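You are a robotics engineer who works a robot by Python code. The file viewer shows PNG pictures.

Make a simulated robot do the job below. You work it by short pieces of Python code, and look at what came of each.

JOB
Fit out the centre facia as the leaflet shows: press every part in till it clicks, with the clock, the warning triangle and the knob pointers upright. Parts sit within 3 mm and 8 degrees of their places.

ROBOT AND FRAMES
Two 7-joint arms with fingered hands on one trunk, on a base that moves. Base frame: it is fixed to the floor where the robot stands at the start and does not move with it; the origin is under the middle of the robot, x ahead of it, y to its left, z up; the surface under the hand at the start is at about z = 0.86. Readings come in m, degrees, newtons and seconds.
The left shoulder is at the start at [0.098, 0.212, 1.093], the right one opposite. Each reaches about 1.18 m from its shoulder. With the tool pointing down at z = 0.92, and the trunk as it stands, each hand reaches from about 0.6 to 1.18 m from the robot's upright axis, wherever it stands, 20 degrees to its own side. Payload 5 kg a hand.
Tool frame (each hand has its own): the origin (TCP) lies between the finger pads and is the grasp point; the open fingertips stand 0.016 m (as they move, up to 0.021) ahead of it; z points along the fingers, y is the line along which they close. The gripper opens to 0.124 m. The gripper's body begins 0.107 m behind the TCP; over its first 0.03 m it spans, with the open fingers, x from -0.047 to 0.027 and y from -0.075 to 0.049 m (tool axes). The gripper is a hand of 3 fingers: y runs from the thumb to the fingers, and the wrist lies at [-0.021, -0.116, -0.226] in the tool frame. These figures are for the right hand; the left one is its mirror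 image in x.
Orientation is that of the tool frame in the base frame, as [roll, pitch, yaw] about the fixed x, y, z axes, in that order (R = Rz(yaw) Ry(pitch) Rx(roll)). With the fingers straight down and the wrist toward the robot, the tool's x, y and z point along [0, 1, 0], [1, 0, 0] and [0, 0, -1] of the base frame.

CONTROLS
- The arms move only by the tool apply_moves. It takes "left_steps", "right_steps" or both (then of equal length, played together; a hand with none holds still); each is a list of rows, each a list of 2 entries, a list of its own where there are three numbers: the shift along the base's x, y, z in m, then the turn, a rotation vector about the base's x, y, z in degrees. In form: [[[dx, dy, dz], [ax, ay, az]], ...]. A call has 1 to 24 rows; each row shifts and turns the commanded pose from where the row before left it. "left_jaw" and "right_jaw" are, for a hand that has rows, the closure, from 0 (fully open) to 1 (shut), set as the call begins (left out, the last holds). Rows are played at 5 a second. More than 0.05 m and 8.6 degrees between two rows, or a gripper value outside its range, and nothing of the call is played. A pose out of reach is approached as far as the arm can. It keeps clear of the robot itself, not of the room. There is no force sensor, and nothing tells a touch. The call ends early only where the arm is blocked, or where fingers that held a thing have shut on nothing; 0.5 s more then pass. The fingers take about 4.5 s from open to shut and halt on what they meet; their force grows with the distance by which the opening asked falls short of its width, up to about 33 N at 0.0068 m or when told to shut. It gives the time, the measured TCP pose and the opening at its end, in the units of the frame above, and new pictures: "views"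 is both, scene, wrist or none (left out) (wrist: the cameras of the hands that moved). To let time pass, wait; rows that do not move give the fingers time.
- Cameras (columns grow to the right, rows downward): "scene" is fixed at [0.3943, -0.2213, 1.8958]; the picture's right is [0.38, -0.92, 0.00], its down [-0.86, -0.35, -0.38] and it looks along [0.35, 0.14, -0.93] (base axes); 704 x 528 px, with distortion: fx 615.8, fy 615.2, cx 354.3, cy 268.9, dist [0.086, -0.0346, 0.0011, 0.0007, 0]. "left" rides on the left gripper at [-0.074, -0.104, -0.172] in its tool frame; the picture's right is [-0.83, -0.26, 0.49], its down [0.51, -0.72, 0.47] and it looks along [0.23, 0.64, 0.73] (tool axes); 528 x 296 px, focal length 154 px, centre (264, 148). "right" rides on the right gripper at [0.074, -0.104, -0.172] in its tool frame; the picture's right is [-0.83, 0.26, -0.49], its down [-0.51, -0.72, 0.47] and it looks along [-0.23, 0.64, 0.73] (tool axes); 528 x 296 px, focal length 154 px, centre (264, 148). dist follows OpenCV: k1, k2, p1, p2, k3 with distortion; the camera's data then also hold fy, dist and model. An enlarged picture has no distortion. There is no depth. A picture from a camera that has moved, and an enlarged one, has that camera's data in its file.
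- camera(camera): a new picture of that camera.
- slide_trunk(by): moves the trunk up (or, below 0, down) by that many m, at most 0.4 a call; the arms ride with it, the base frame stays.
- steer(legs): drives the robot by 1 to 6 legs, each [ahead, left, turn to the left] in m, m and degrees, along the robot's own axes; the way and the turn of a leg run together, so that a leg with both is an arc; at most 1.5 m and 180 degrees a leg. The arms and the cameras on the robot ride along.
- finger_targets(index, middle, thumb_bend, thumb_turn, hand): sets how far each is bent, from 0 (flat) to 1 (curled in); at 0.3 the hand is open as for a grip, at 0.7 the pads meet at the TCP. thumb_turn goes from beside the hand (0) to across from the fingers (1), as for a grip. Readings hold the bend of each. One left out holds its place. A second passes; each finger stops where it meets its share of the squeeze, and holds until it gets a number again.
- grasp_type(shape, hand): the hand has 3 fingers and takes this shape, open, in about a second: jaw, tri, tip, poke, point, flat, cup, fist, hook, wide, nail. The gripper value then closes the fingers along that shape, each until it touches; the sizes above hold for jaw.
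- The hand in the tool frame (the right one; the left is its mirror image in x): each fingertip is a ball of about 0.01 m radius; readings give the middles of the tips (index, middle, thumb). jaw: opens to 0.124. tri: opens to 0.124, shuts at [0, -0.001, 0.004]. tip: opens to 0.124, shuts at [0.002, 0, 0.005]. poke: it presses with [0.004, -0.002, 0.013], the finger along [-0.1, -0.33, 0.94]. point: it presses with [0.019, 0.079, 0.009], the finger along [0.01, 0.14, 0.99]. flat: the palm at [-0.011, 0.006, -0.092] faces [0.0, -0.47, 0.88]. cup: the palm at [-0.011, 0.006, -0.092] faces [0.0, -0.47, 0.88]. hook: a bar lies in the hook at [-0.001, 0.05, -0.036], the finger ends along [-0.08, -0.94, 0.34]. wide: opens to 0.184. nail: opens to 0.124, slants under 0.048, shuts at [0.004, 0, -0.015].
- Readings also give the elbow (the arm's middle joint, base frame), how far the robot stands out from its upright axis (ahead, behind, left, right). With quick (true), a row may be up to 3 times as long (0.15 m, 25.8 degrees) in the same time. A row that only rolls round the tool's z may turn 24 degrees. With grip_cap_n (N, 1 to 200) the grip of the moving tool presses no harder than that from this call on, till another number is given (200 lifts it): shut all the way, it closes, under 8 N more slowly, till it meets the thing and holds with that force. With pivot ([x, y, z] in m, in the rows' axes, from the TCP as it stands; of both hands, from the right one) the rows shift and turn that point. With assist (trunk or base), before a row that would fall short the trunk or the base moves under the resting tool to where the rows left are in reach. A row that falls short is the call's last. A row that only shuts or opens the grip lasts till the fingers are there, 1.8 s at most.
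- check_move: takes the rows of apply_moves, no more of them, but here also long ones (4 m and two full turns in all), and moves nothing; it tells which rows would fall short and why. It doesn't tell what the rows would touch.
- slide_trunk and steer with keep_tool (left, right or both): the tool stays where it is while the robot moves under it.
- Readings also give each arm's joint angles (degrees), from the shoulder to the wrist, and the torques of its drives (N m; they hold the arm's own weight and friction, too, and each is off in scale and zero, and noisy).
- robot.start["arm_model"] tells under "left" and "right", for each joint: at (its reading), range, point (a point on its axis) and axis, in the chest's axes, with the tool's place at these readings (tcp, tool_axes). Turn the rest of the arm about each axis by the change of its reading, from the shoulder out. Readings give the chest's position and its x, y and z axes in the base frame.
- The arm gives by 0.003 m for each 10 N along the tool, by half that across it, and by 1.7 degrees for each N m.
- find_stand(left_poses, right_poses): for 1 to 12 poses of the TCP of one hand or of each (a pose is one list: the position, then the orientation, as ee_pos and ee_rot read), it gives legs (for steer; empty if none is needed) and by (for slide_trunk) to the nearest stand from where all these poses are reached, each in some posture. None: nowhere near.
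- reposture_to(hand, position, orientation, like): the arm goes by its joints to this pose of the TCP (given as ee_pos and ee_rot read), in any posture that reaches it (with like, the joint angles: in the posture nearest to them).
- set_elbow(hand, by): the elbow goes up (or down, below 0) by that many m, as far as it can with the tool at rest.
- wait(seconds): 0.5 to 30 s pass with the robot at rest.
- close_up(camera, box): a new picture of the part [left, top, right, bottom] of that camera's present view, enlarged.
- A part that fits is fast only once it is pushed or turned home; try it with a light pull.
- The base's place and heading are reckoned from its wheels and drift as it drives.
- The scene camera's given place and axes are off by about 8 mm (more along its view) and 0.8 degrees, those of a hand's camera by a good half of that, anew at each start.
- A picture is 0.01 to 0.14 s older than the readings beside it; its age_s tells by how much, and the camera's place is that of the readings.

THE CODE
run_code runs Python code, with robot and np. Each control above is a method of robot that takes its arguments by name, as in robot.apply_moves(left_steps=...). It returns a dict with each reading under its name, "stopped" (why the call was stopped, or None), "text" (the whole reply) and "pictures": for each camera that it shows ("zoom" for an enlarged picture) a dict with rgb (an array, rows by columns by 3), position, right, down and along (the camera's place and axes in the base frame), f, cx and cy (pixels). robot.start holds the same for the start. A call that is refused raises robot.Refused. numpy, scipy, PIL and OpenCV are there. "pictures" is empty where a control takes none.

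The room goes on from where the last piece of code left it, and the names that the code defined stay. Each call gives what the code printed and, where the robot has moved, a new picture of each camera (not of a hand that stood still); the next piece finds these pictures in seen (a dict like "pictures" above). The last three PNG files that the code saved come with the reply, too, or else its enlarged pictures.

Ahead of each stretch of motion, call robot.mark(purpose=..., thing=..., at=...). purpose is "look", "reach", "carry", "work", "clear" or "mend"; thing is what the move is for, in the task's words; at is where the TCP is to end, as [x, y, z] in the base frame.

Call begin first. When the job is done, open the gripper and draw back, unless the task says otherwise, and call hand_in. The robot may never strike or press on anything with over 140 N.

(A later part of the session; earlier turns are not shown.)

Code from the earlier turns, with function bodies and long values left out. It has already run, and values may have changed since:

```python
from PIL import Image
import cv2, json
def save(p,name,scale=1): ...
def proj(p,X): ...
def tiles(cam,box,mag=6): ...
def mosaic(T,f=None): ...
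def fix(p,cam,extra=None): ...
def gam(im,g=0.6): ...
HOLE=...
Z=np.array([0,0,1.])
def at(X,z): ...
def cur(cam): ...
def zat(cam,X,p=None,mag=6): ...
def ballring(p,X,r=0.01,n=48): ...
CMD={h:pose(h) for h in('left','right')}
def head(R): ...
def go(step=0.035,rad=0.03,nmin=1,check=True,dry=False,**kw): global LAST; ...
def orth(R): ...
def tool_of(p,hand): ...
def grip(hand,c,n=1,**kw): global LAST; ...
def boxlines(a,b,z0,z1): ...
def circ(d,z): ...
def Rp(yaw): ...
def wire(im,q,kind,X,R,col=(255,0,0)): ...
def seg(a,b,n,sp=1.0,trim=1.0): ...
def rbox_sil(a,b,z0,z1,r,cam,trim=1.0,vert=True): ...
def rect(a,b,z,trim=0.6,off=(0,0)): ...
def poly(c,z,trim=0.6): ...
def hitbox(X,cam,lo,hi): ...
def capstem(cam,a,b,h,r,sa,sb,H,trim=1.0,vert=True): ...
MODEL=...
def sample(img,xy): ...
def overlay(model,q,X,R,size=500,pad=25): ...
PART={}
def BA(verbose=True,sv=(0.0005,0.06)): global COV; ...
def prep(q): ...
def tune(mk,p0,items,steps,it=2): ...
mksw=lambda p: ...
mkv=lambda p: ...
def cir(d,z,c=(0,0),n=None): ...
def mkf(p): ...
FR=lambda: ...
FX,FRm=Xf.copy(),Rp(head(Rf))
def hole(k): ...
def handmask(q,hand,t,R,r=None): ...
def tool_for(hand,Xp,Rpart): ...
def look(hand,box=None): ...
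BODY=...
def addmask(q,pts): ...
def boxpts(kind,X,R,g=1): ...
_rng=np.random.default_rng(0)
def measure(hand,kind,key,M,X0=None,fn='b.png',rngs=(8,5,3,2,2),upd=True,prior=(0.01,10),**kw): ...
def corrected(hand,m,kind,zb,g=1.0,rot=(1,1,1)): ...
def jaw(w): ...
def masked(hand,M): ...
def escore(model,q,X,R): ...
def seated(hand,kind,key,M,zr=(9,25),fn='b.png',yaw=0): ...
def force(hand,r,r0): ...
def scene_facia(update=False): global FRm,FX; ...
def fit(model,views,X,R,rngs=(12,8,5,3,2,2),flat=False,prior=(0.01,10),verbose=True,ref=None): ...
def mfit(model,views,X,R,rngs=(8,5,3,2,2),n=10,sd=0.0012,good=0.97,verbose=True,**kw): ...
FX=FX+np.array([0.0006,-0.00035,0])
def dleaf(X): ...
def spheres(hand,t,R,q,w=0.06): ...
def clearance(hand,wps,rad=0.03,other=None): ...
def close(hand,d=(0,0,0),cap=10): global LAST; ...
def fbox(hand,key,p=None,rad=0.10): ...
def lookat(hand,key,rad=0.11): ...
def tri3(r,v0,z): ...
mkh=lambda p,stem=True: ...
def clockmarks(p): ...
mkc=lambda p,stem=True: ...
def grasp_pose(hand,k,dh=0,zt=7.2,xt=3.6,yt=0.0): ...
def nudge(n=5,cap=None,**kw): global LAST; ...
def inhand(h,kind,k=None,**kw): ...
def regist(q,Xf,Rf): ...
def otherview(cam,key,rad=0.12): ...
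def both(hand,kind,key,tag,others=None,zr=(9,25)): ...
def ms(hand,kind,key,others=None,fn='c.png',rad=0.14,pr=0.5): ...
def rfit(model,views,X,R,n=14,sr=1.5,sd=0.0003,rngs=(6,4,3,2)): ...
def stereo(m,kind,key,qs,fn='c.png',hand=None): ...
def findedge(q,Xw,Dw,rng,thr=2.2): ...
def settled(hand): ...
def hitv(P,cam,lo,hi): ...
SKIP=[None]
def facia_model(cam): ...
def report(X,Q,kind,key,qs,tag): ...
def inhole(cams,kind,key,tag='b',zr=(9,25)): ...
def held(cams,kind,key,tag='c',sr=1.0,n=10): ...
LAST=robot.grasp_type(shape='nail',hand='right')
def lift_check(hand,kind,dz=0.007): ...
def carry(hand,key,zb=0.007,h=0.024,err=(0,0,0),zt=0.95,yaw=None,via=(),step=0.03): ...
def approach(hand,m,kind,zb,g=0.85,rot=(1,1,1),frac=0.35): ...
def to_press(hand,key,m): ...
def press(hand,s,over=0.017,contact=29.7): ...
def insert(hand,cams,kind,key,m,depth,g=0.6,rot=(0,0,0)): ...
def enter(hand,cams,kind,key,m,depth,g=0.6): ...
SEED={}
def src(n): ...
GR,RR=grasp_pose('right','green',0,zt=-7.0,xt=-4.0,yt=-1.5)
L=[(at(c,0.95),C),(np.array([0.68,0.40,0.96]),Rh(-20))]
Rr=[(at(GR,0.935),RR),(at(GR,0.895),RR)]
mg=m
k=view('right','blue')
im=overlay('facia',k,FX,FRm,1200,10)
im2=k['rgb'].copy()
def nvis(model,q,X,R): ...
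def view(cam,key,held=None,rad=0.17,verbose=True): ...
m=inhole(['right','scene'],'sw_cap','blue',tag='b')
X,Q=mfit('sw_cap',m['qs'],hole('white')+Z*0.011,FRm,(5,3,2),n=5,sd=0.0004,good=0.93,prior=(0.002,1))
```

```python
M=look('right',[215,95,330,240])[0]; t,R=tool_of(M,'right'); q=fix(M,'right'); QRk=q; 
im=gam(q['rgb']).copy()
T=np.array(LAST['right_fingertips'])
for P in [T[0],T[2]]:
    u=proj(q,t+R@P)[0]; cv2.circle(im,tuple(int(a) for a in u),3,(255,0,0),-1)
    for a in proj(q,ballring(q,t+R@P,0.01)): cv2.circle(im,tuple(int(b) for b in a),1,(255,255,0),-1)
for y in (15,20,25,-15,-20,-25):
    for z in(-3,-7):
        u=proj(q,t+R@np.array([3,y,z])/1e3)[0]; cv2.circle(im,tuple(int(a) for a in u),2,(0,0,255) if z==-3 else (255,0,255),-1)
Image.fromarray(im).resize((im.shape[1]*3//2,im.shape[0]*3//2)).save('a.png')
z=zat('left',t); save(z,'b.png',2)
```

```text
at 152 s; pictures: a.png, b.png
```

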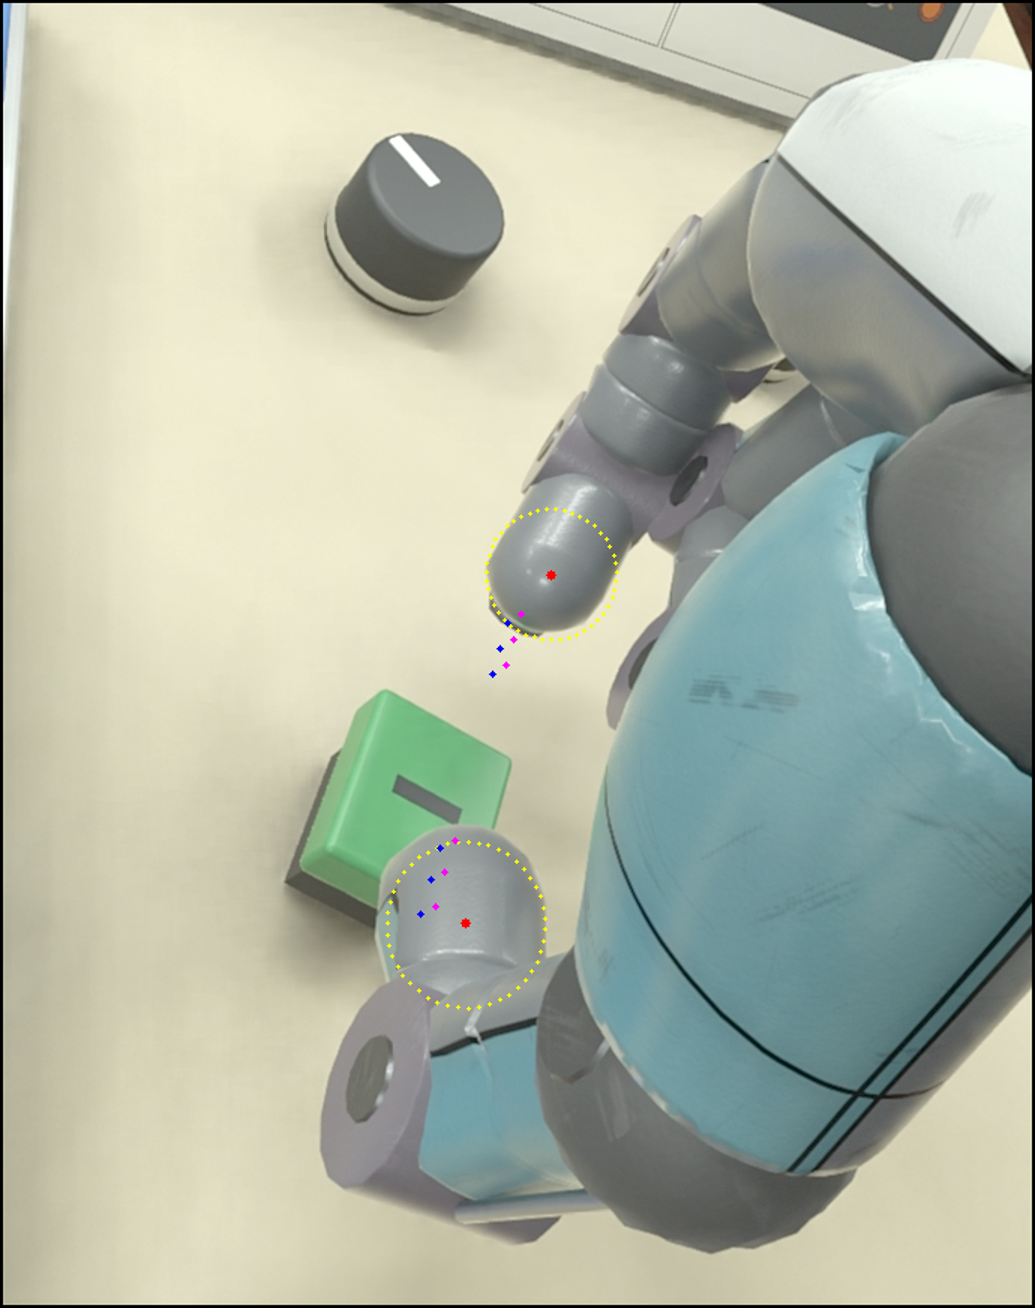

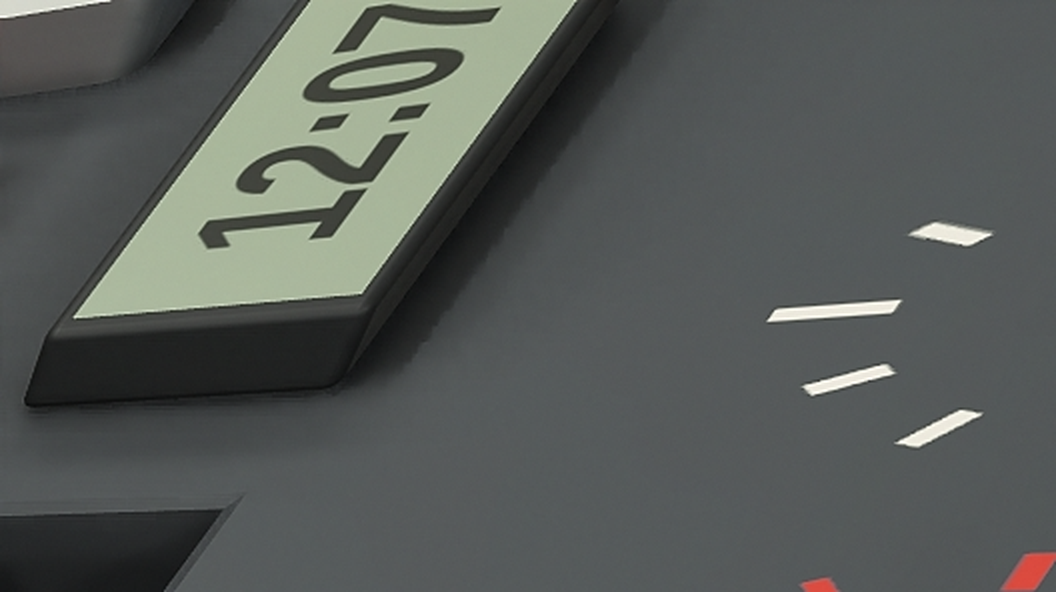

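```python
PART['green']=(mg['X'],mg['Q'])
c,C=CMD['right']; tp=c+C@np.array([-1.8,0,20.0])/1e3
go(right=[(at(tp,c[2]-0.006),C),(tp,C)],step=0.008,rad=0.002,check=False)
m=inhand('right','sw','green')
```

```text
right t 153.3 pos [ 0.6198 -0.2535  0.8742] head -18.5 err mm [-0.6  0.3 -0.8] deg [ 0.25 -0.19 -0.11] open 0.0376 stopped None
   tips [[3.6, 28.2, -15.1], [-13.0, -4.4, -56.8], [2.5, -29.7, -16.8]] bend [0.7, 0.93, 0.5, 1.0]
   q [101.9, 64.8, -62.0, 137.0, -130.0, 97.5, -98.5] tau [20.26, 9.72, 15.47, 0.04, -1.43, -0.05, 0.42]
right settled [ 0.6203 -0.2526  0.8743] err mm [-0.2  1.2 -0.7] deg [ 0.19 -0.12  0.05]
fit [ 0.6211 -0.2482  0.8816] yaw -18.31 tilt [-0.25  0.03] inl 145/157 rms 0.19
 in tool [ 4.5  -0.59 -7.27] slip [  3.45   0.19 -20.62]
at 153 s; pictures: scene, right, right.png
```

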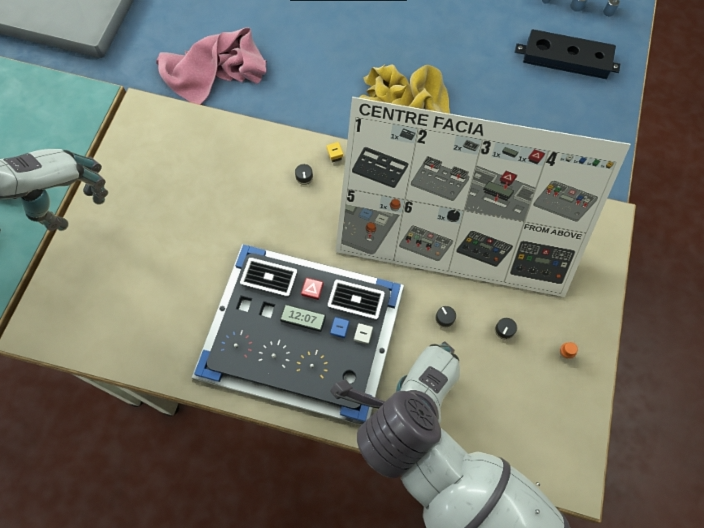

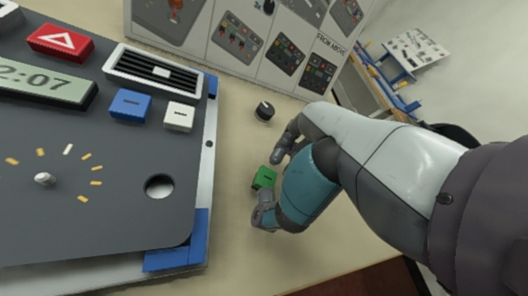

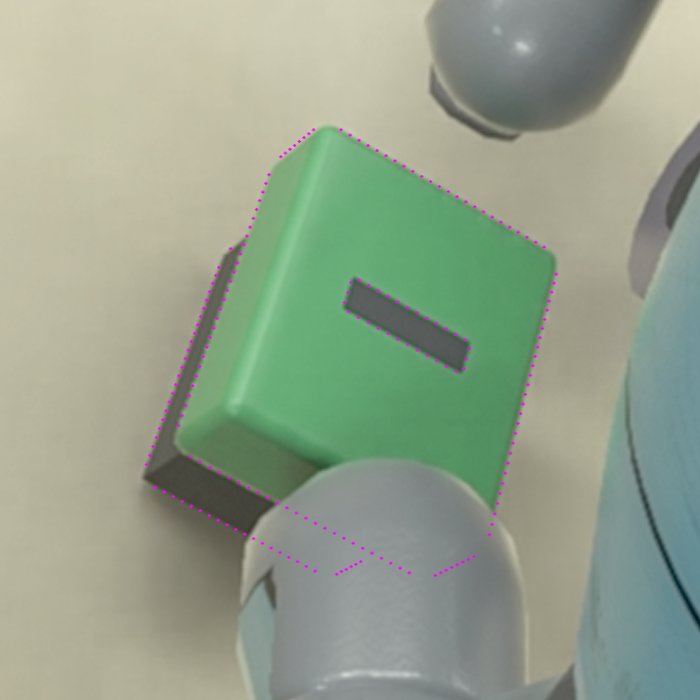

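```python
r0=LAST
grip('right',1.0,n=1,grip_cap_n=8); force('right',LAST,r0)
m=inhand('right','sw')
```

```text
right t 154.9 pos [ 0.6191 -0.254   0.8758] head -18.5 err mm [-1.3 -0.2  0.8] deg [ 0.22 -0.28 -0.11] open 0.0225 stopped None
   tips [[5.0, 20.4, -14.5], [-12.6, -3.6, -64.6], [2.9, -23.7, -15.8]] bend [0.72, 0.97, 0.5, 1.0]
   q [101.9, 64.8, -62.0, 137.0, -129.9, 97.6, -98.5] tau [19.43, 10.17, 15.16, -0.1, -1.33, -0.06, 0.42]
   force on world N [ 0.2 -0.1 -1.2]
right settled [ 0.6206 -0.2527  0.8755] err mm [0.2 1.1 0.5] deg [ 0.28 -0.2   0.11]
fit [ 0.6234 -0.2488  0.8818] yaw -16.73 tilt [-0.23 -0.11] inl 138/147 rms 0.22
 in tool [ 4.57  1.53 -6.33] slip [0.07 2.12 0.94]
at 155 s; pictures: scene, right, right.png
```

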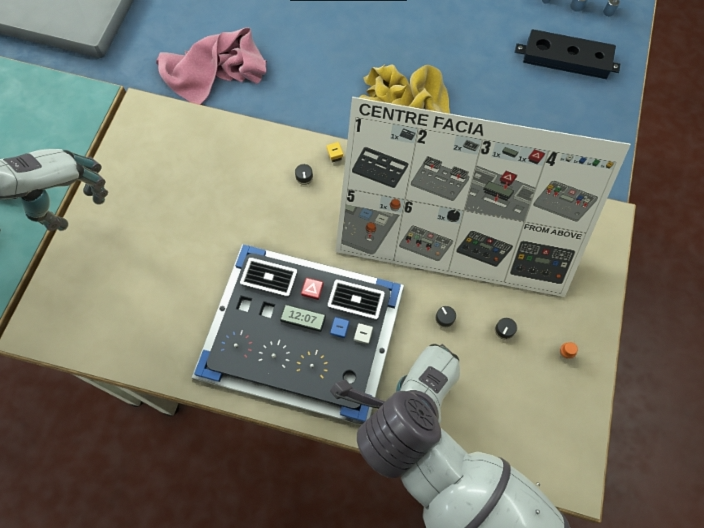

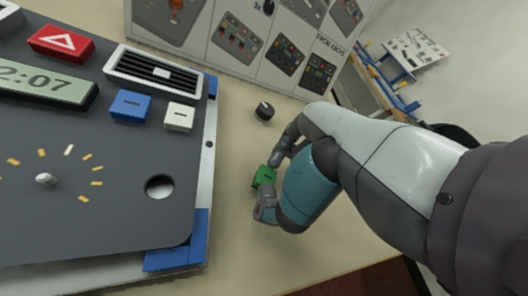

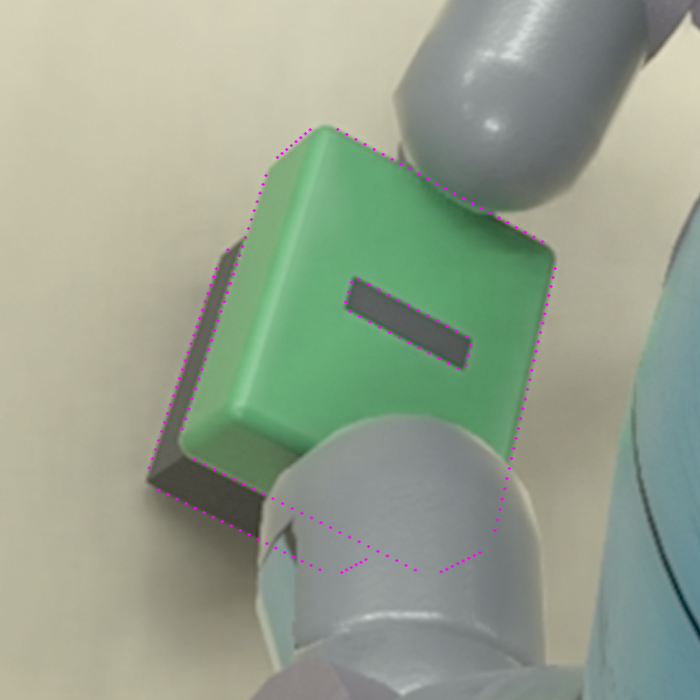

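```python
robot.mark(purpose='carry',thing='green switch',at=(hole('green')+Z*0.005).tolist())
ok=lift_check('right','sw')
```

```text
right t 155.8 pos [ 0.6211 -0.2534  0.8827] head -18.5 err mm [0.7 0.4 0.7] deg [ 0.22 -0.28 -0.11] open 0.0224 stopped None
   tips [[5.0, 20.4, -14.5], [-12.4, -2.9, -70.2], [2.9, -23.7, -15.8]] bend [0.72, 1.0, 0.5, 1.0]
   q [102.4, 64.7, -61.6, 136.9, -129.3, 98.0, -98.7] tau [19.87, 10.4, 16.2, -0.29, -1.28, -0.11, 0.42]
right settled [ 0.6202 -0.2532  0.8816] err mm [-0.2  0.6 -0.4] deg [ 0.3  -0.22  0.05]
fit [ 0.6229 -0.2495  0.8874] yaw -16.29 tilt [-0.65  1.62] inl 134/145 rms 0.23
 in tool [ 4.38  1.31 -5.79] slip [-0.19 -0.21  0.53]
moved in hand 0.60 mm 1.85 deg
at 156 s; pictures: scene, right, right.png
```

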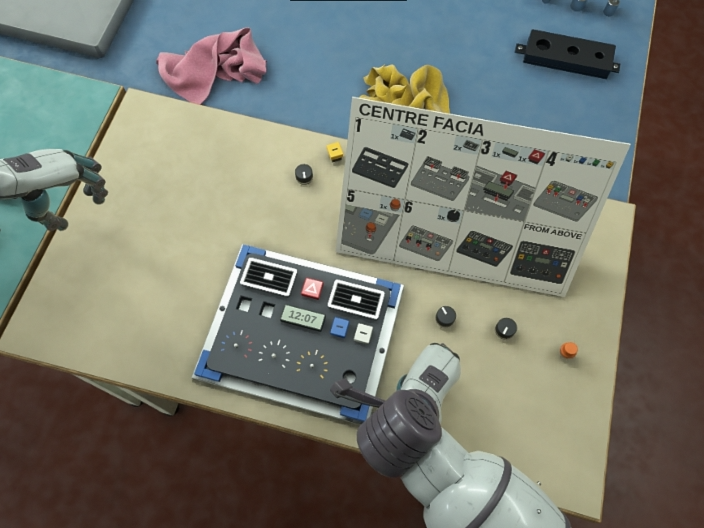

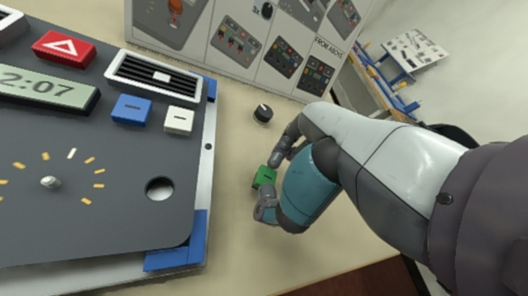

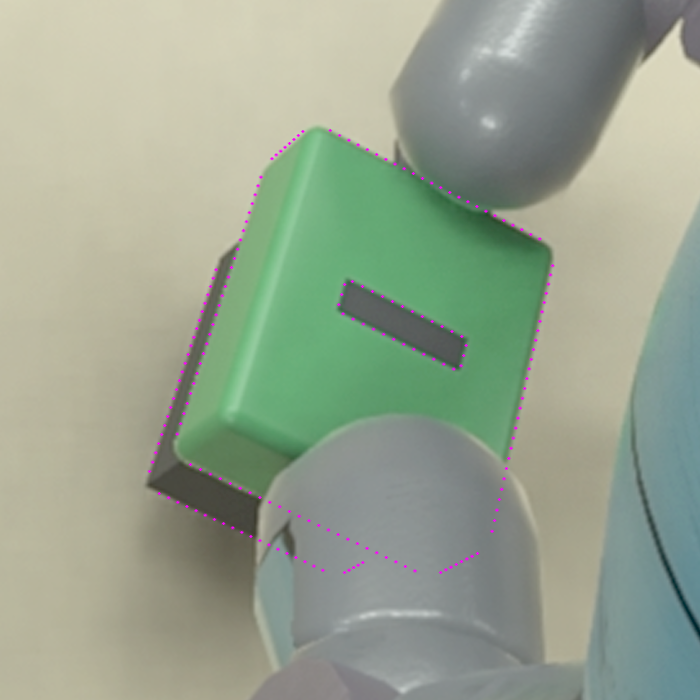

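```python
LAST=robot.wait(seconds=1.0); print(LAST['time_s'])
m=inhand('right','sw',fn=None)
```

```text
156.8
right settled [ 0.6206 -0.2536  0.8815] err mm [ 0.1  0.2 -0.5] deg [ 0.3  -0.2   0.04]
Traceback (most recent call last):
  File "code113", line 2, in <module>
    m=inhand('right','sw',fn=None)
  File "code52", line 15, in inhand
    settled(h); M=look(h,LP if h=='left' else RP)[0]; return measure(h,kind,None,M,X0=PART[k] if k else None,fn=h+'.png',**kw)
                                                             ~~~~~~~^^^^^^^^^^^^^^^^^^^^^^^^^^^^^^^^^^^^^^^^^^^^^^^^^^^^^^^^^^
TypeError: measure() got multiple values for keyword argument 'fn'
at 157 s; pictures: scene, 1880_zoom.png, 1881_zoom.png, 1882_zoom.png
```

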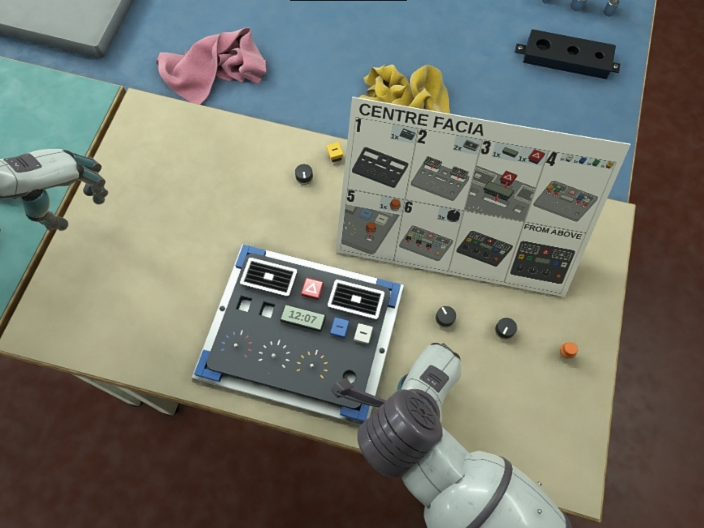

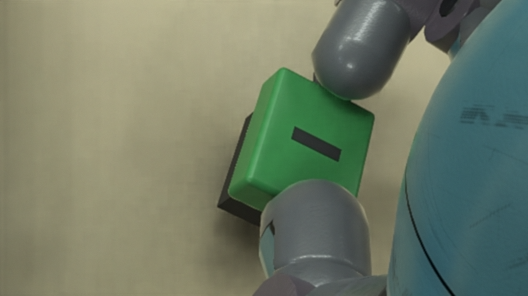

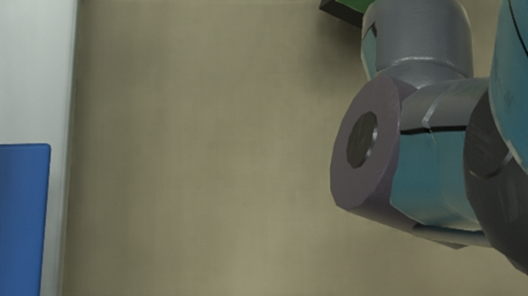

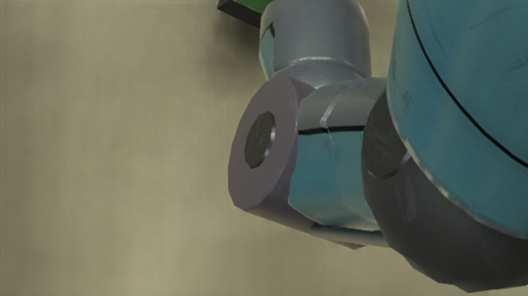

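```python
m=inhand('right','sw')
tp,tR=tool_for('right',hole('green')+Z*0.031,FRm); print(tp,head(tR),tR[:,2])
c,C=CMD['right']; wps=[(at(c,0.93),C),(at(tp,0.93),tR),(tp,tR)]; clearance('right',wps,0.02); go(right=wps,dry=True);
```

```text
right settled [ 0.6206 -0.2536  0.8815] err mm [ 0.1  0.2 -0.5] deg [ 0.3  -0.2   0.04]
fit [ 0.6232 -0.2499  0.8874] yaw -16.30 tilt [-0.62  1.6 ] inl 135/145 rms 0.24
 in tool [ 4.37  1.32 -5.79] slip [-0.  0.  0.]
[0.6488 0.0374 0.9106] 3.97708199585717 [-0.0193  0.028  -0.9994]
clearance leaflet (np.float64(0.113), 1, 599) other arm (np.float64(0.209), (9, 9), 578) end q [ 124.   32.  -82.  124. -123.   93.  -94.] e 0.0000
CHECK: every row is in reach
right fingertips at the last pose, as now bent (base frame): [[0.669, 0.043, 0.924], [0.648, 0.022, 0.98], [0.626, 0.039, 0.927]]
at 157 s; pictures: scene, right.png
```

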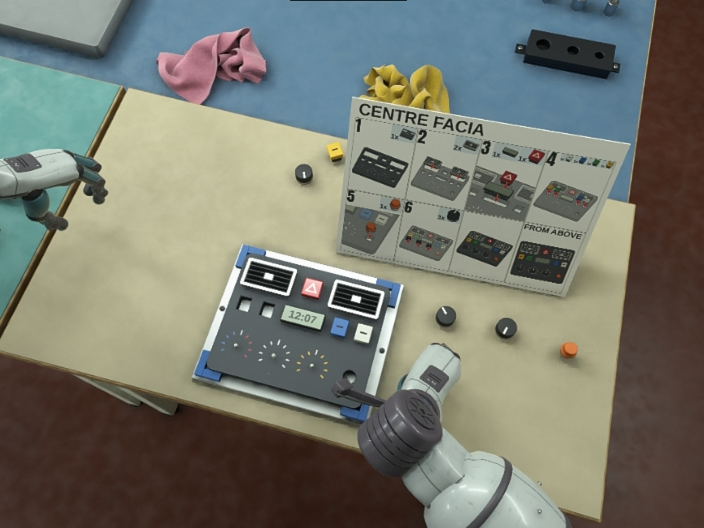

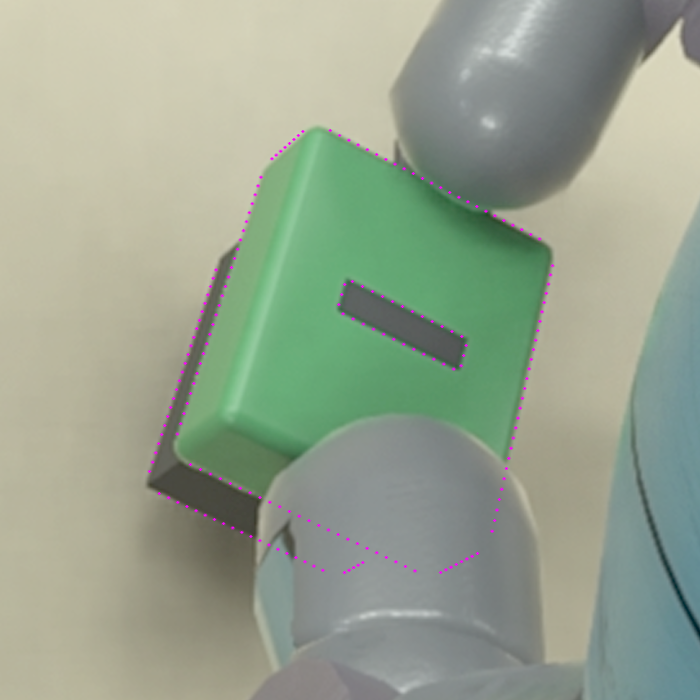

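```python
carry('right','green',zb=0.007,zt=0.93,step=0.025)
m=held(['right','left'],'sw','green')
```

```text
clearance leaflet (np.float64(0.113), 1, 599) other arm (np.float64(0.209), (9, 9), 578) end q [ 124.   32.  -82.  124. -123.   93.  -94.] e 0.0000
right t 160.4 pos [0.6477 0.0355 0.9097] head 4.0 err mm [-1.1 -1.9 -0.9] deg [0.02 0.01 0.05] open 0.0224 stopped None
   tips [[5.0, 20.4, -14.5], [-12.4, -2.9, -70.2], [2.9, -23.7, -15.8]] bend [0.72, 1.0, 0.5, 1.0]
   q [114.0, 30.5, -71.6, 124.7, -128.3, 100.4, -99.7] tau [28.11, -1.91, 17.49, 0.41, -1.37, -0.2, 0.49]
right settled [0.6486 0.0363 0.9101] err mm [-0.1 -1.1 -0.5] deg [-0.01  0.02  0.09]
fit [ 0.5787 -0.0048  0.8859] yaw 6.01 tilt [ 0.03 -0.01] inl 825/896 rms 0.31
    of 993 tries 2
fit [ 0.5791 -0.003   0.8847] yaw 6.09 tilt [ 0.06 -0.06] inl 727/770 rms 0.29
    of 814 tries 1
  starts [296, 296, 294, 294, 294, 294, 294, 294, 294, 294]
fit [0.649  0.0415 0.9162] yaw 6.17 tilt [0.02 0.45] inl 294/324 rms 0.27
 == green top [ 0.12 -0.89 30.68] bottom [ 0.31 -0.91  6.68] rot [-0.07 -0.45  0.17] | in tool [ 4.58  1.   -6.33] TCP rel [ 4.48 -2.14 24.24]
    in-hand change [ 0.2  -0.32 -0.54] [ 0.07 -0.42 -0.09] arm err uvz [ 0.33 -0.58 -0.87]
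at 160 s; pictures: scene, right, c.png
```

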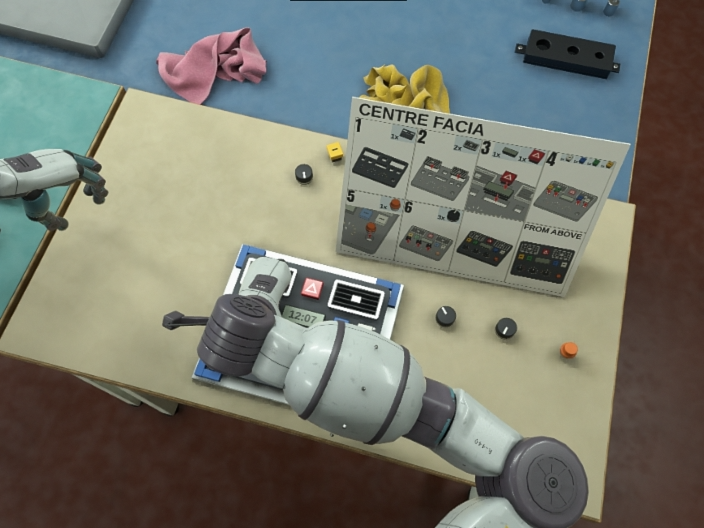

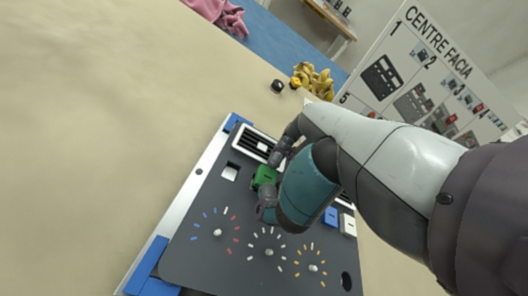

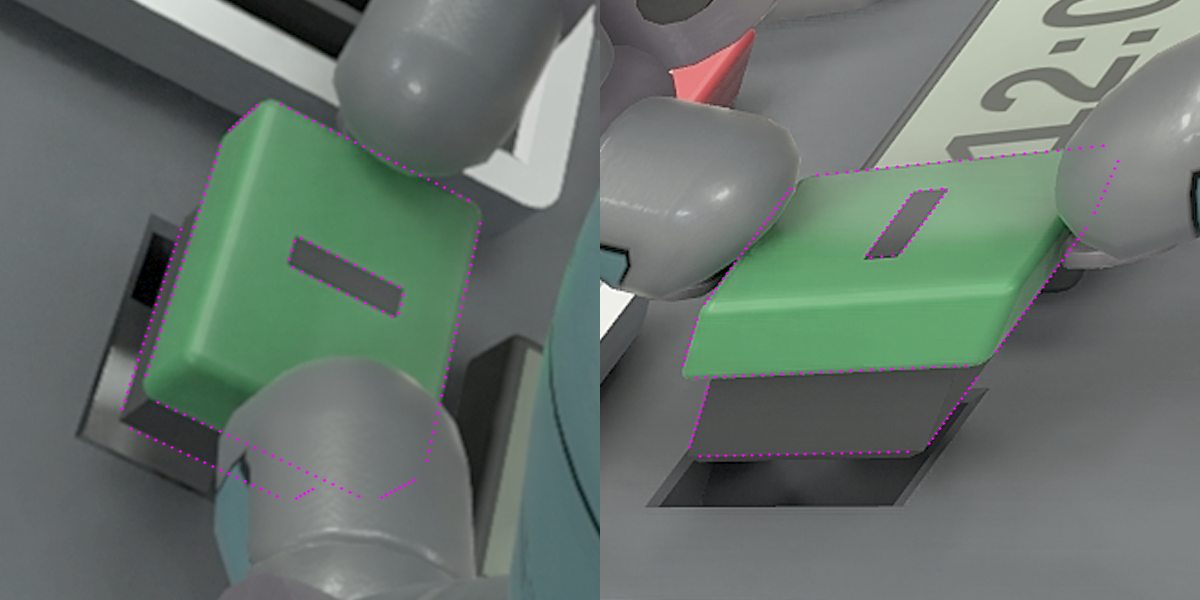

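```python
rI=LAST
m,ok=insert('right',['right','left'],'sw','green',m,-9.5,g=0.7)
```

```text
right t 161.6 pos [0.6482 0.0375 0.9051] head 4.0 err mm [-1.2 -0.2 -0.1] deg [ 0.13 -0.08  0.05] open 0.0224 stopped None
   tips [[5.0, 20.4, -14.5], [-12.4, -2.9, -70.2], [2.9, -23.7, -15.8]] bend [0.72, 1.0, 0.5, 1.0]
   q [113.6, 30.5, -72.0, 124.8, -128.8, 100.2, -99.5] tau [27.5, -1.48, 16.64, 0.1, -1.43, -0.15, 0.41]
right settled [0.6481 0.0369 0.9049] err mm [-1.3 -0.8 -0.3] deg [-0.07 -0.03  0.  ]
fit [ 0.5785 -0.0054  0.8851] yaw 5.94 tilt [-0.02  0.12] inl 812/898 rms 0.29
    of 967 tries 1
fit [ 0.579  -0.0031  0.8846] yaw 6.09 tilt [ 0.07 -0.07] inl 703/744 rms 0.28
    of 815 tries 1
  starts [299, 299, 299, 299, 299, 299, 299, 298, 297, 256]
fit [0.6485 0.0428 0.9119] yaw 6.10 tilt [0.   0.47] inl 298/325 rms 0.29
 == green top [-1.21 -1.21 26.33] bottom [-1.01 -1.23  2.33] rot [-0.05 -0.47  0.11] | in tool [ 4.61  0.94 -6.43] TCP rel [ 3.17 -2.41 19.78]
    in-hand change [ 0.03 -0.06 -0.09] [-0.02 -0.1   0.06] arm err uvz [-0.77 -1.49  0.16]
NOT YET
at 162 s; pictures: scene, right, c.png
```

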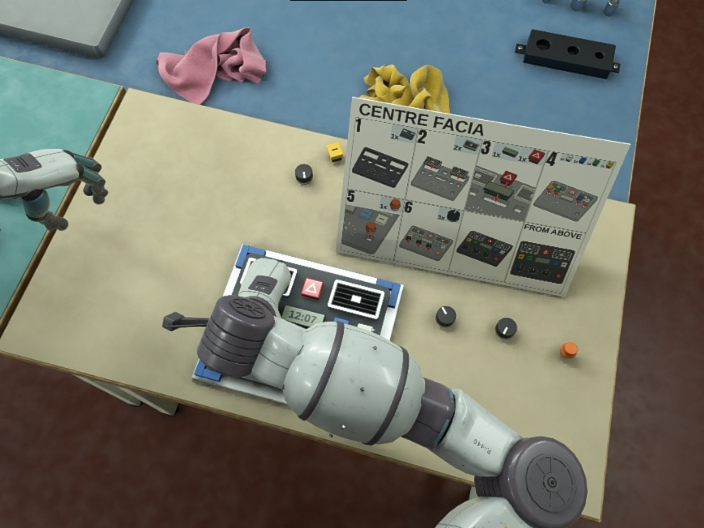

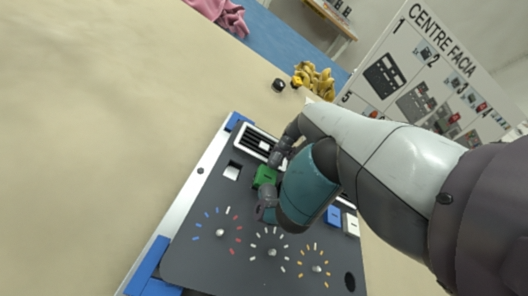

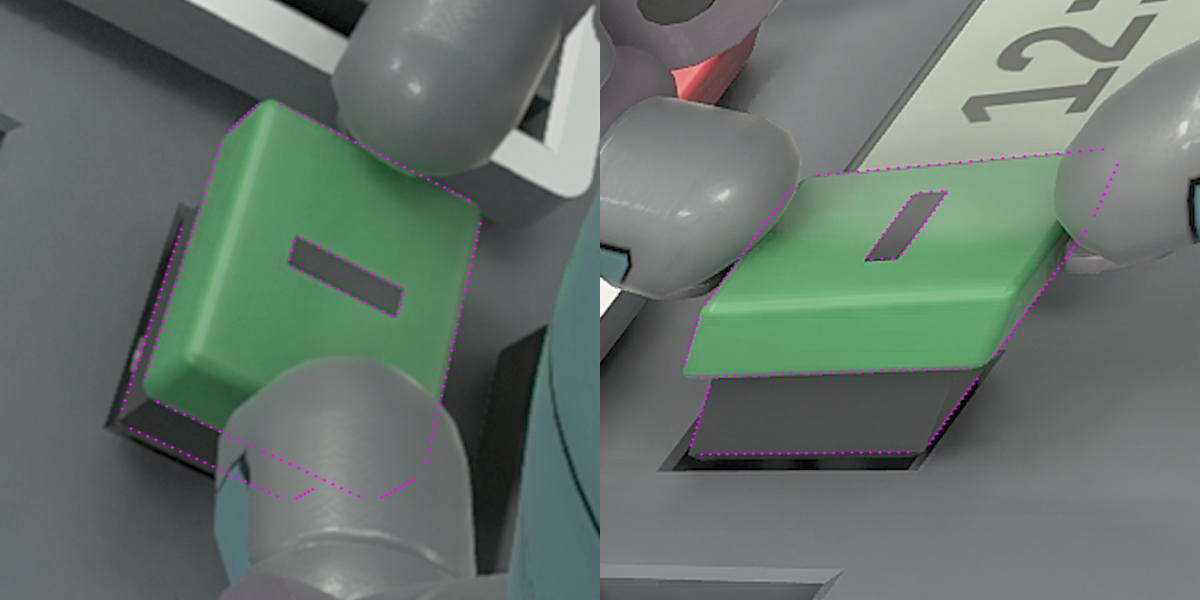

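```python
m,ok=insert('right',['right','left'],'sw','green',m,-9.5,g=0.7)
```

```text
right t 162.6 pos [0.6504 0.0396 0.9056] head 3.9 err mm [0.1 2.5 1.6] deg [ 0.04 -0.19 -0.05] open 0.0224 stopped None
   tips [[5.0, 20.4, -14.5], [-12.4, -2.9, -70.2], [2.9, -23.7, -15.8]] bend [0.72, 1.0, 0.5, 1.0]
   q [113.7, 30.4, -72.0, 124.4, -128.8, 100.1, -99.7] tau [28.3, -2.4, 16.69, -0.12, -1.38, -0.09, 0.43]
right settled [0.6487 0.0401 0.9048] err mm [-1.6  3.   0.8] deg [0.12 0.11 0.02]
fit [ 0.577  -0.0026  0.8852] yaw 5.96 tilt [ 0.14 -0.08] inl 803/883 rms 0.29
    of 948 tries 2
fit [ 0.5791 -0.003   0.8846] yaw 6.09 tilt [ 0.07 -0.06] inl 708/751 rms 0.28
    of 814 tries 1
  starts [300, 300, 300, 300, 300, 300, 300, 299, 299, 299]
fit [0.6507 0.0431 0.9117] yaw 6.14 tilt [0.05 0.38] inl 300/326 rms 0.30
 == green top [-1.38  0.95 26.17] bottom [-1.22  0.91  2.17] rot [-0.09 -0.37  0.15] | in tool [ 4.58  1.01 -6.36] TCP rel [ 2.96 -0.31 19.7 ]
    in-hand change [-0.03  0.06  0.07] [ 0.07  0.11 -0.04] arm err uvz [-1.68 -0.25  1.21]
NOT YET
at 163 s; pictures: scene, c.png
```

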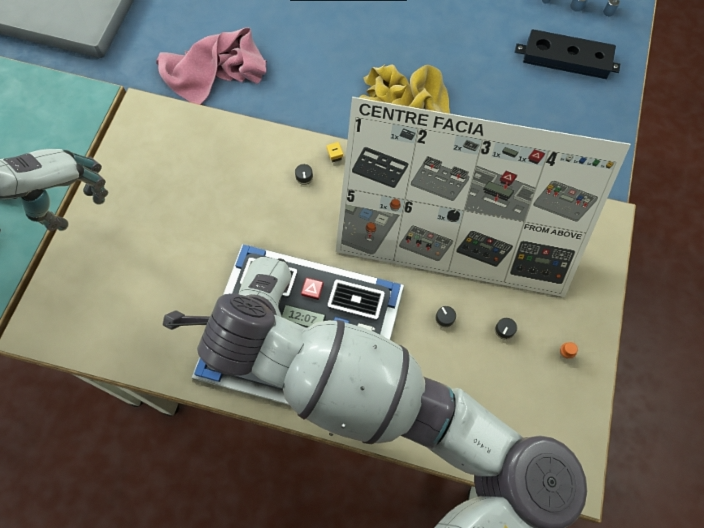

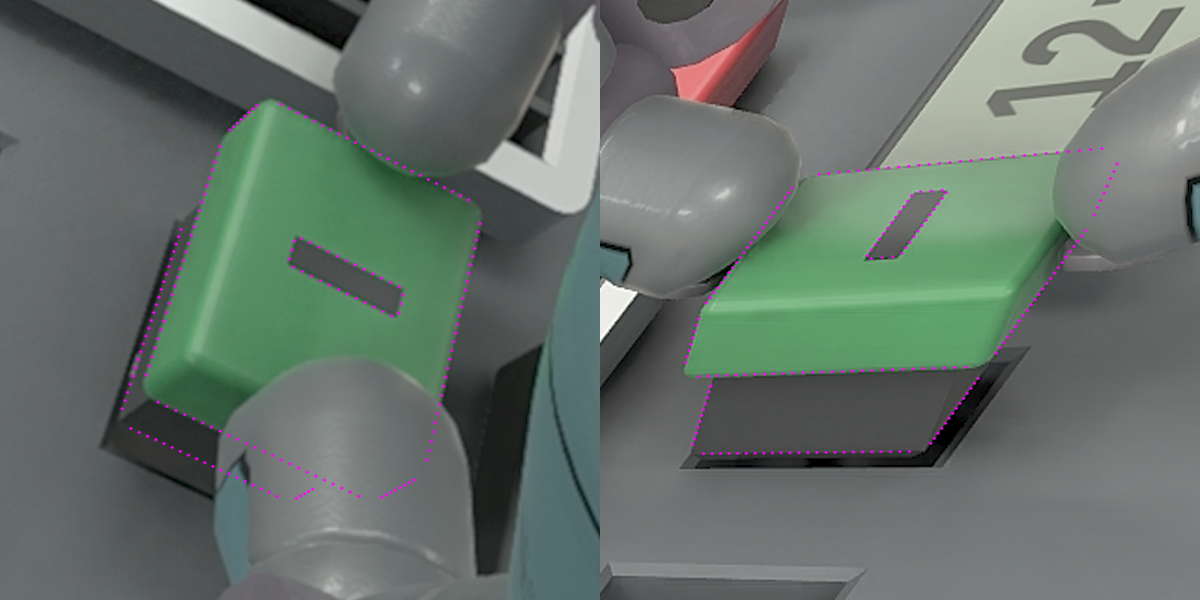

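```python
r1=approach('right',m,'sw',1.0,0.55,(0,0,0)); m=held(['right','left'],'sw','green')
```

```text
right t 163.6 pos [0.6503 0.0369 0.9021] head 3.9 err mm [ 0.4  0.6 -0.8] deg [ 0.04 -0.19 -0.05] open 0.0224 stopped None
   tips [[5.0, 20.4, -14.5], [-12.4, -2.9, -70.2], [2.9, -23.7, -15.8]] bend [0.72, 1.0, 0.5, 1.0]
   q [113.5, 30.6, -72.1, 124.6, -129.0, 99.9, -99.8] tau [28.14, -1.47, 17.15, 0.29, -1.41, -0.24, 0.38]
right settled [0.6499 0.0375 0.9025] err mm [ 0.   1.2 -0.3] deg [ 0.06 -0.08  0.04]
fit [ 0.5782 -0.0034  0.8848] yaw 5.99 tilt [-0.08 -0.01] inl 805/896 rms 0.29
    of 954 tries 24
fit [ 0.5791 -0.003   0.8847] yaw 6.08 tilt [ 0.07 -0.07] inl 710/745 rms 0.29
    of 815 tries 1
  starts [296, 296, 295, 295, 295, 295, 295, 295, 295, 294]
fit [0.6507 0.0414 0.9096] yaw 6.14 tilt [0.02 0.37] inl 297/319 rms 0.30
 == green top [ 0.41  0.8  24.1 ] bottom [0.57 0.78 0.1 ] rot [-0.06 -0.37  0.14] | in tool [ 4.59  0.97 -6.39] TCP rel [ 4.77 -0.43 17.59]
    in-hand change [ 0.01 -0.04 -0.03] [-0.07 -0.01 -0.02] arm err uvz [-0.55  0.13  0.27]
at 164 s; pictures: scene, c.png
```

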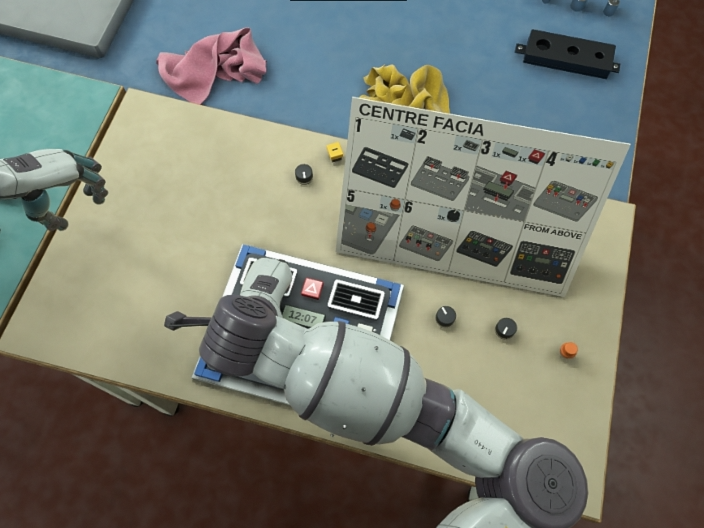

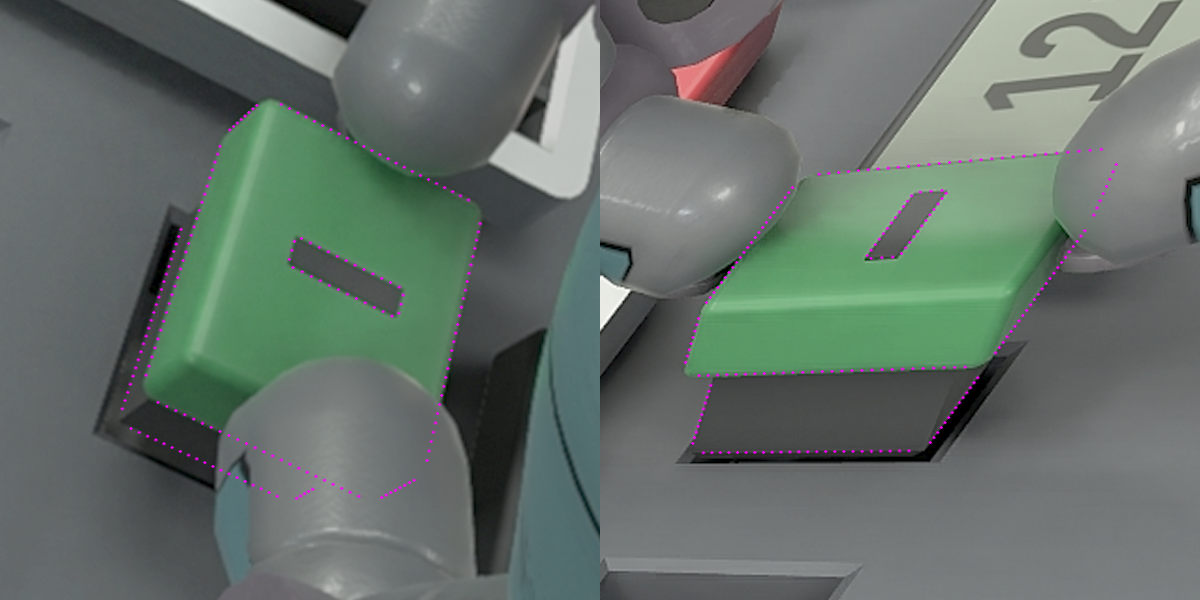

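```python
m,ok=enter('right',['right','left'],'sw','green',m,-9.5,0.7)
```

```text
right t 164.7 pos [0.6486 0.0369 0.9003] head 3.9 err mm [-0.7  0.2 -0.5] deg [ 0.04 -0.19 -0.05] open 0.0224 stopped None
   tips [[5.0, 20.4, -14.5], [-12.4, -2.9, -70.2], [2.9, -23.7, -15.8]] bend [0.72, 1.0, 0.5, 1.0]
   q [113.3, 30.6, -72.3, 124.7, -129.3, 99.8, -99.6] tau [27.71, -1.22, 16.86, 0.46, -1.41, -0.22, 0.5]
   force on world N [ 0.1  0.1 -0.5]
right settled [0.6483 0.0375 0.9   ] err mm [-1.   0.8 -0.8] deg [-0.   -0.03  0.12]
fit [ 0.578  -0.0042  0.8855] yaw 6.07 tilt [-0.    0.04] inl 783/874 rms 0.28
    of 950 tries 24
fit [ 0.5791 -0.0031  0.8846] yaw 6.09 tilt [ 0.07 -0.06] inl 670/711 rms 0.28
    of 815 tries 1
  starts [223, 223, 223, 223]
fit [0.6495 0.042  0.9065] yaw 5.98 tilt [0.16 0.61] inl 224/243 rms 0.27
 == green top [-0.32 -0.37 20.99] bottom [-0.08 -0.46 -3.01] rot [-0.22 -0.59 -0.02] | in tool [ 4.57  1.01 -6.33] TCP rel [ 4.01 -1.64 14.54]
    in-hand change [-0.02  0.04  0.06] [ 0.18 -0.21  0.18] arm err uvz [-0.91 -0.53 -0.68]
right t 165.9 pos [0.6504 0.0369 0.8946] head 3.9 err mm [1.1 0.2 0.3] deg [ 0.04 -0.19 -0.05] open 0.0224 stopped None
   tips [[5.0, 20.4, -14.5], [-12.4, -2.9, -70.2], [2.9, -23.7, -15.8]] bend [0.72, 1.0, 0.5, 1.0]
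   q [112.9, 30.8, -72.7, 124.8, -129.9, 99.4, -99.5] tau [27.94, -2.22, 16.49, 0.09, -1.41, -0.11, 0.5]
   force on world N [ 0.3  0.2 -0.9]
right settled [0.6499 0.0373 0.8937] err mm [ 0.6  0.6 -0.6] deg [ 0.07 -0.08  0.06]
fit [ 0.5793 -0.004   0.8855] yaw 5.99 tilt [-0.04 -0.02] inl 769/857 rms 0.29
    of 932 tries 2
fit [ 0.5791 -0.0031  0.8847] yaw 6.08 tilt [ 0.07 -0.04] inl 643/701 rms 0.29
    of 814 tries 1
  starts [225, 224, 224, 224]
fit [0.6496 0.0415 0.9001] yaw 6.04 tilt [0.02 0.4 ] inl 224/243 rms 0.31
 == green top [ 0.1  -0.25 14.59] bottom [ 0.27 -0.28 -9.41] rot [-0.07 -0.39  0.04] | in tool [ 4.49  1.   -6.31] TCP rel [ 4.36 -1.5   8.17]
    in-hand change [-0.08 -0.02  0.03] [-0.14  0.2  -0.05] arm err uvz [-0.56 -0.39 -0.57]
at 166 s; pictures: scene, right, c.png
```

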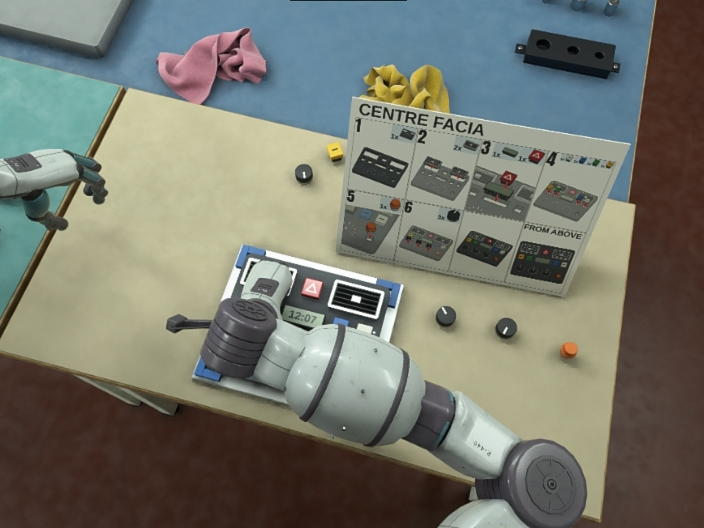

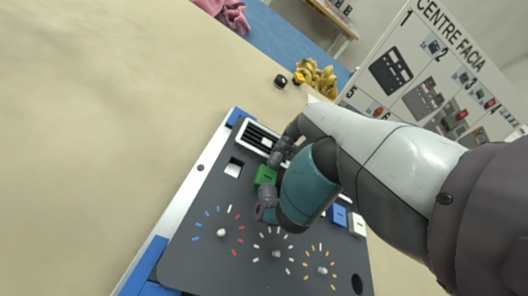

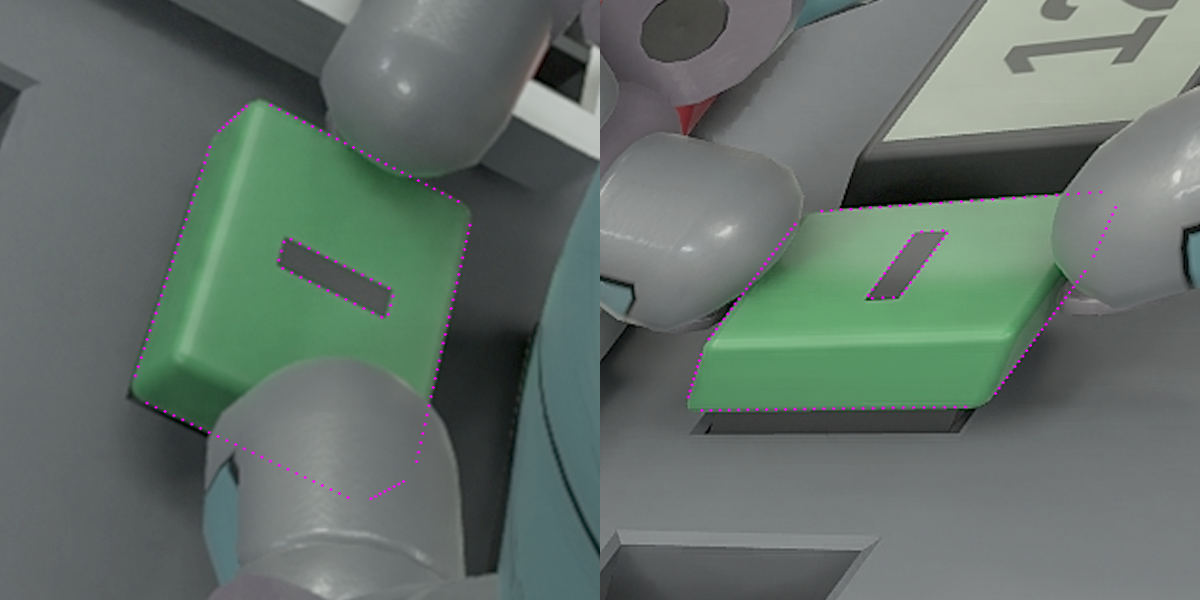

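```python
robot.mark(purpose='work',thing='green switch',at=(hole('green')+Z*0.004).tolist())
c,C=CMD['right']; cG=c.copy(); r1=LAST
r=go(right=[(c-Z*0.013,C)],step=0.004,check=False); force('right',r,r1)
s=inhole(['right','left'],'sw_cap','green')
```

```text
right t 167.1 pos [0.6496 0.0364 0.8902] head 3.8 err mm [ 0.3 -0.3  8.9] deg [ 0.51 -1.26 -0.19] open 0.0239 stopped None
   tips [[4.8, 20.3, -14.7], [-12.4, -2.9, -70.2], [2.9, -23.7, -15.8]] bend [0.72, 1.0, 0.5, 1.0]
   q [112.5, 31.1, -73.1, 125.4, -131.4, 98.9, -99.0] tau [19.22, -1.39, 7.65, 0.45, 1.35, 0.37, 0.12]
   force on world N [ -3.6   0.3 -16. ]
right settled [0.6488 0.0364 0.8901] err mm [-0.4 -0.3  8.8] deg [ 0.52 -1.1  -0.03]
fit [ 0.5786 -0.0048  0.8847] yaw 6.01 tilt [-0.01 -0.08] inl 720/821 rms 0.30
    of 907 tries 24
fit [ 0.5802 -0.0031  0.8851] yaw 6.00 tilt [0.11 0.01] inl 682/747 rms 0.29
    of 862 tries 2
fit [0.6486 0.0416 0.8979] yaw 5.86 tilt [-3.58  0.57] inl 215/245 rms 0.30
 == green top [-0.07 -1.27 12.35] bottom [  0.32   0.2  -11.6 ] rot [ 3.5  -0.94 -0.16] | in tool [ 4.72  0.43 -6.9 ] TCP rel [ 4.39 -1.85  5.29]
at 167 s; pictures: scene, b.png
```

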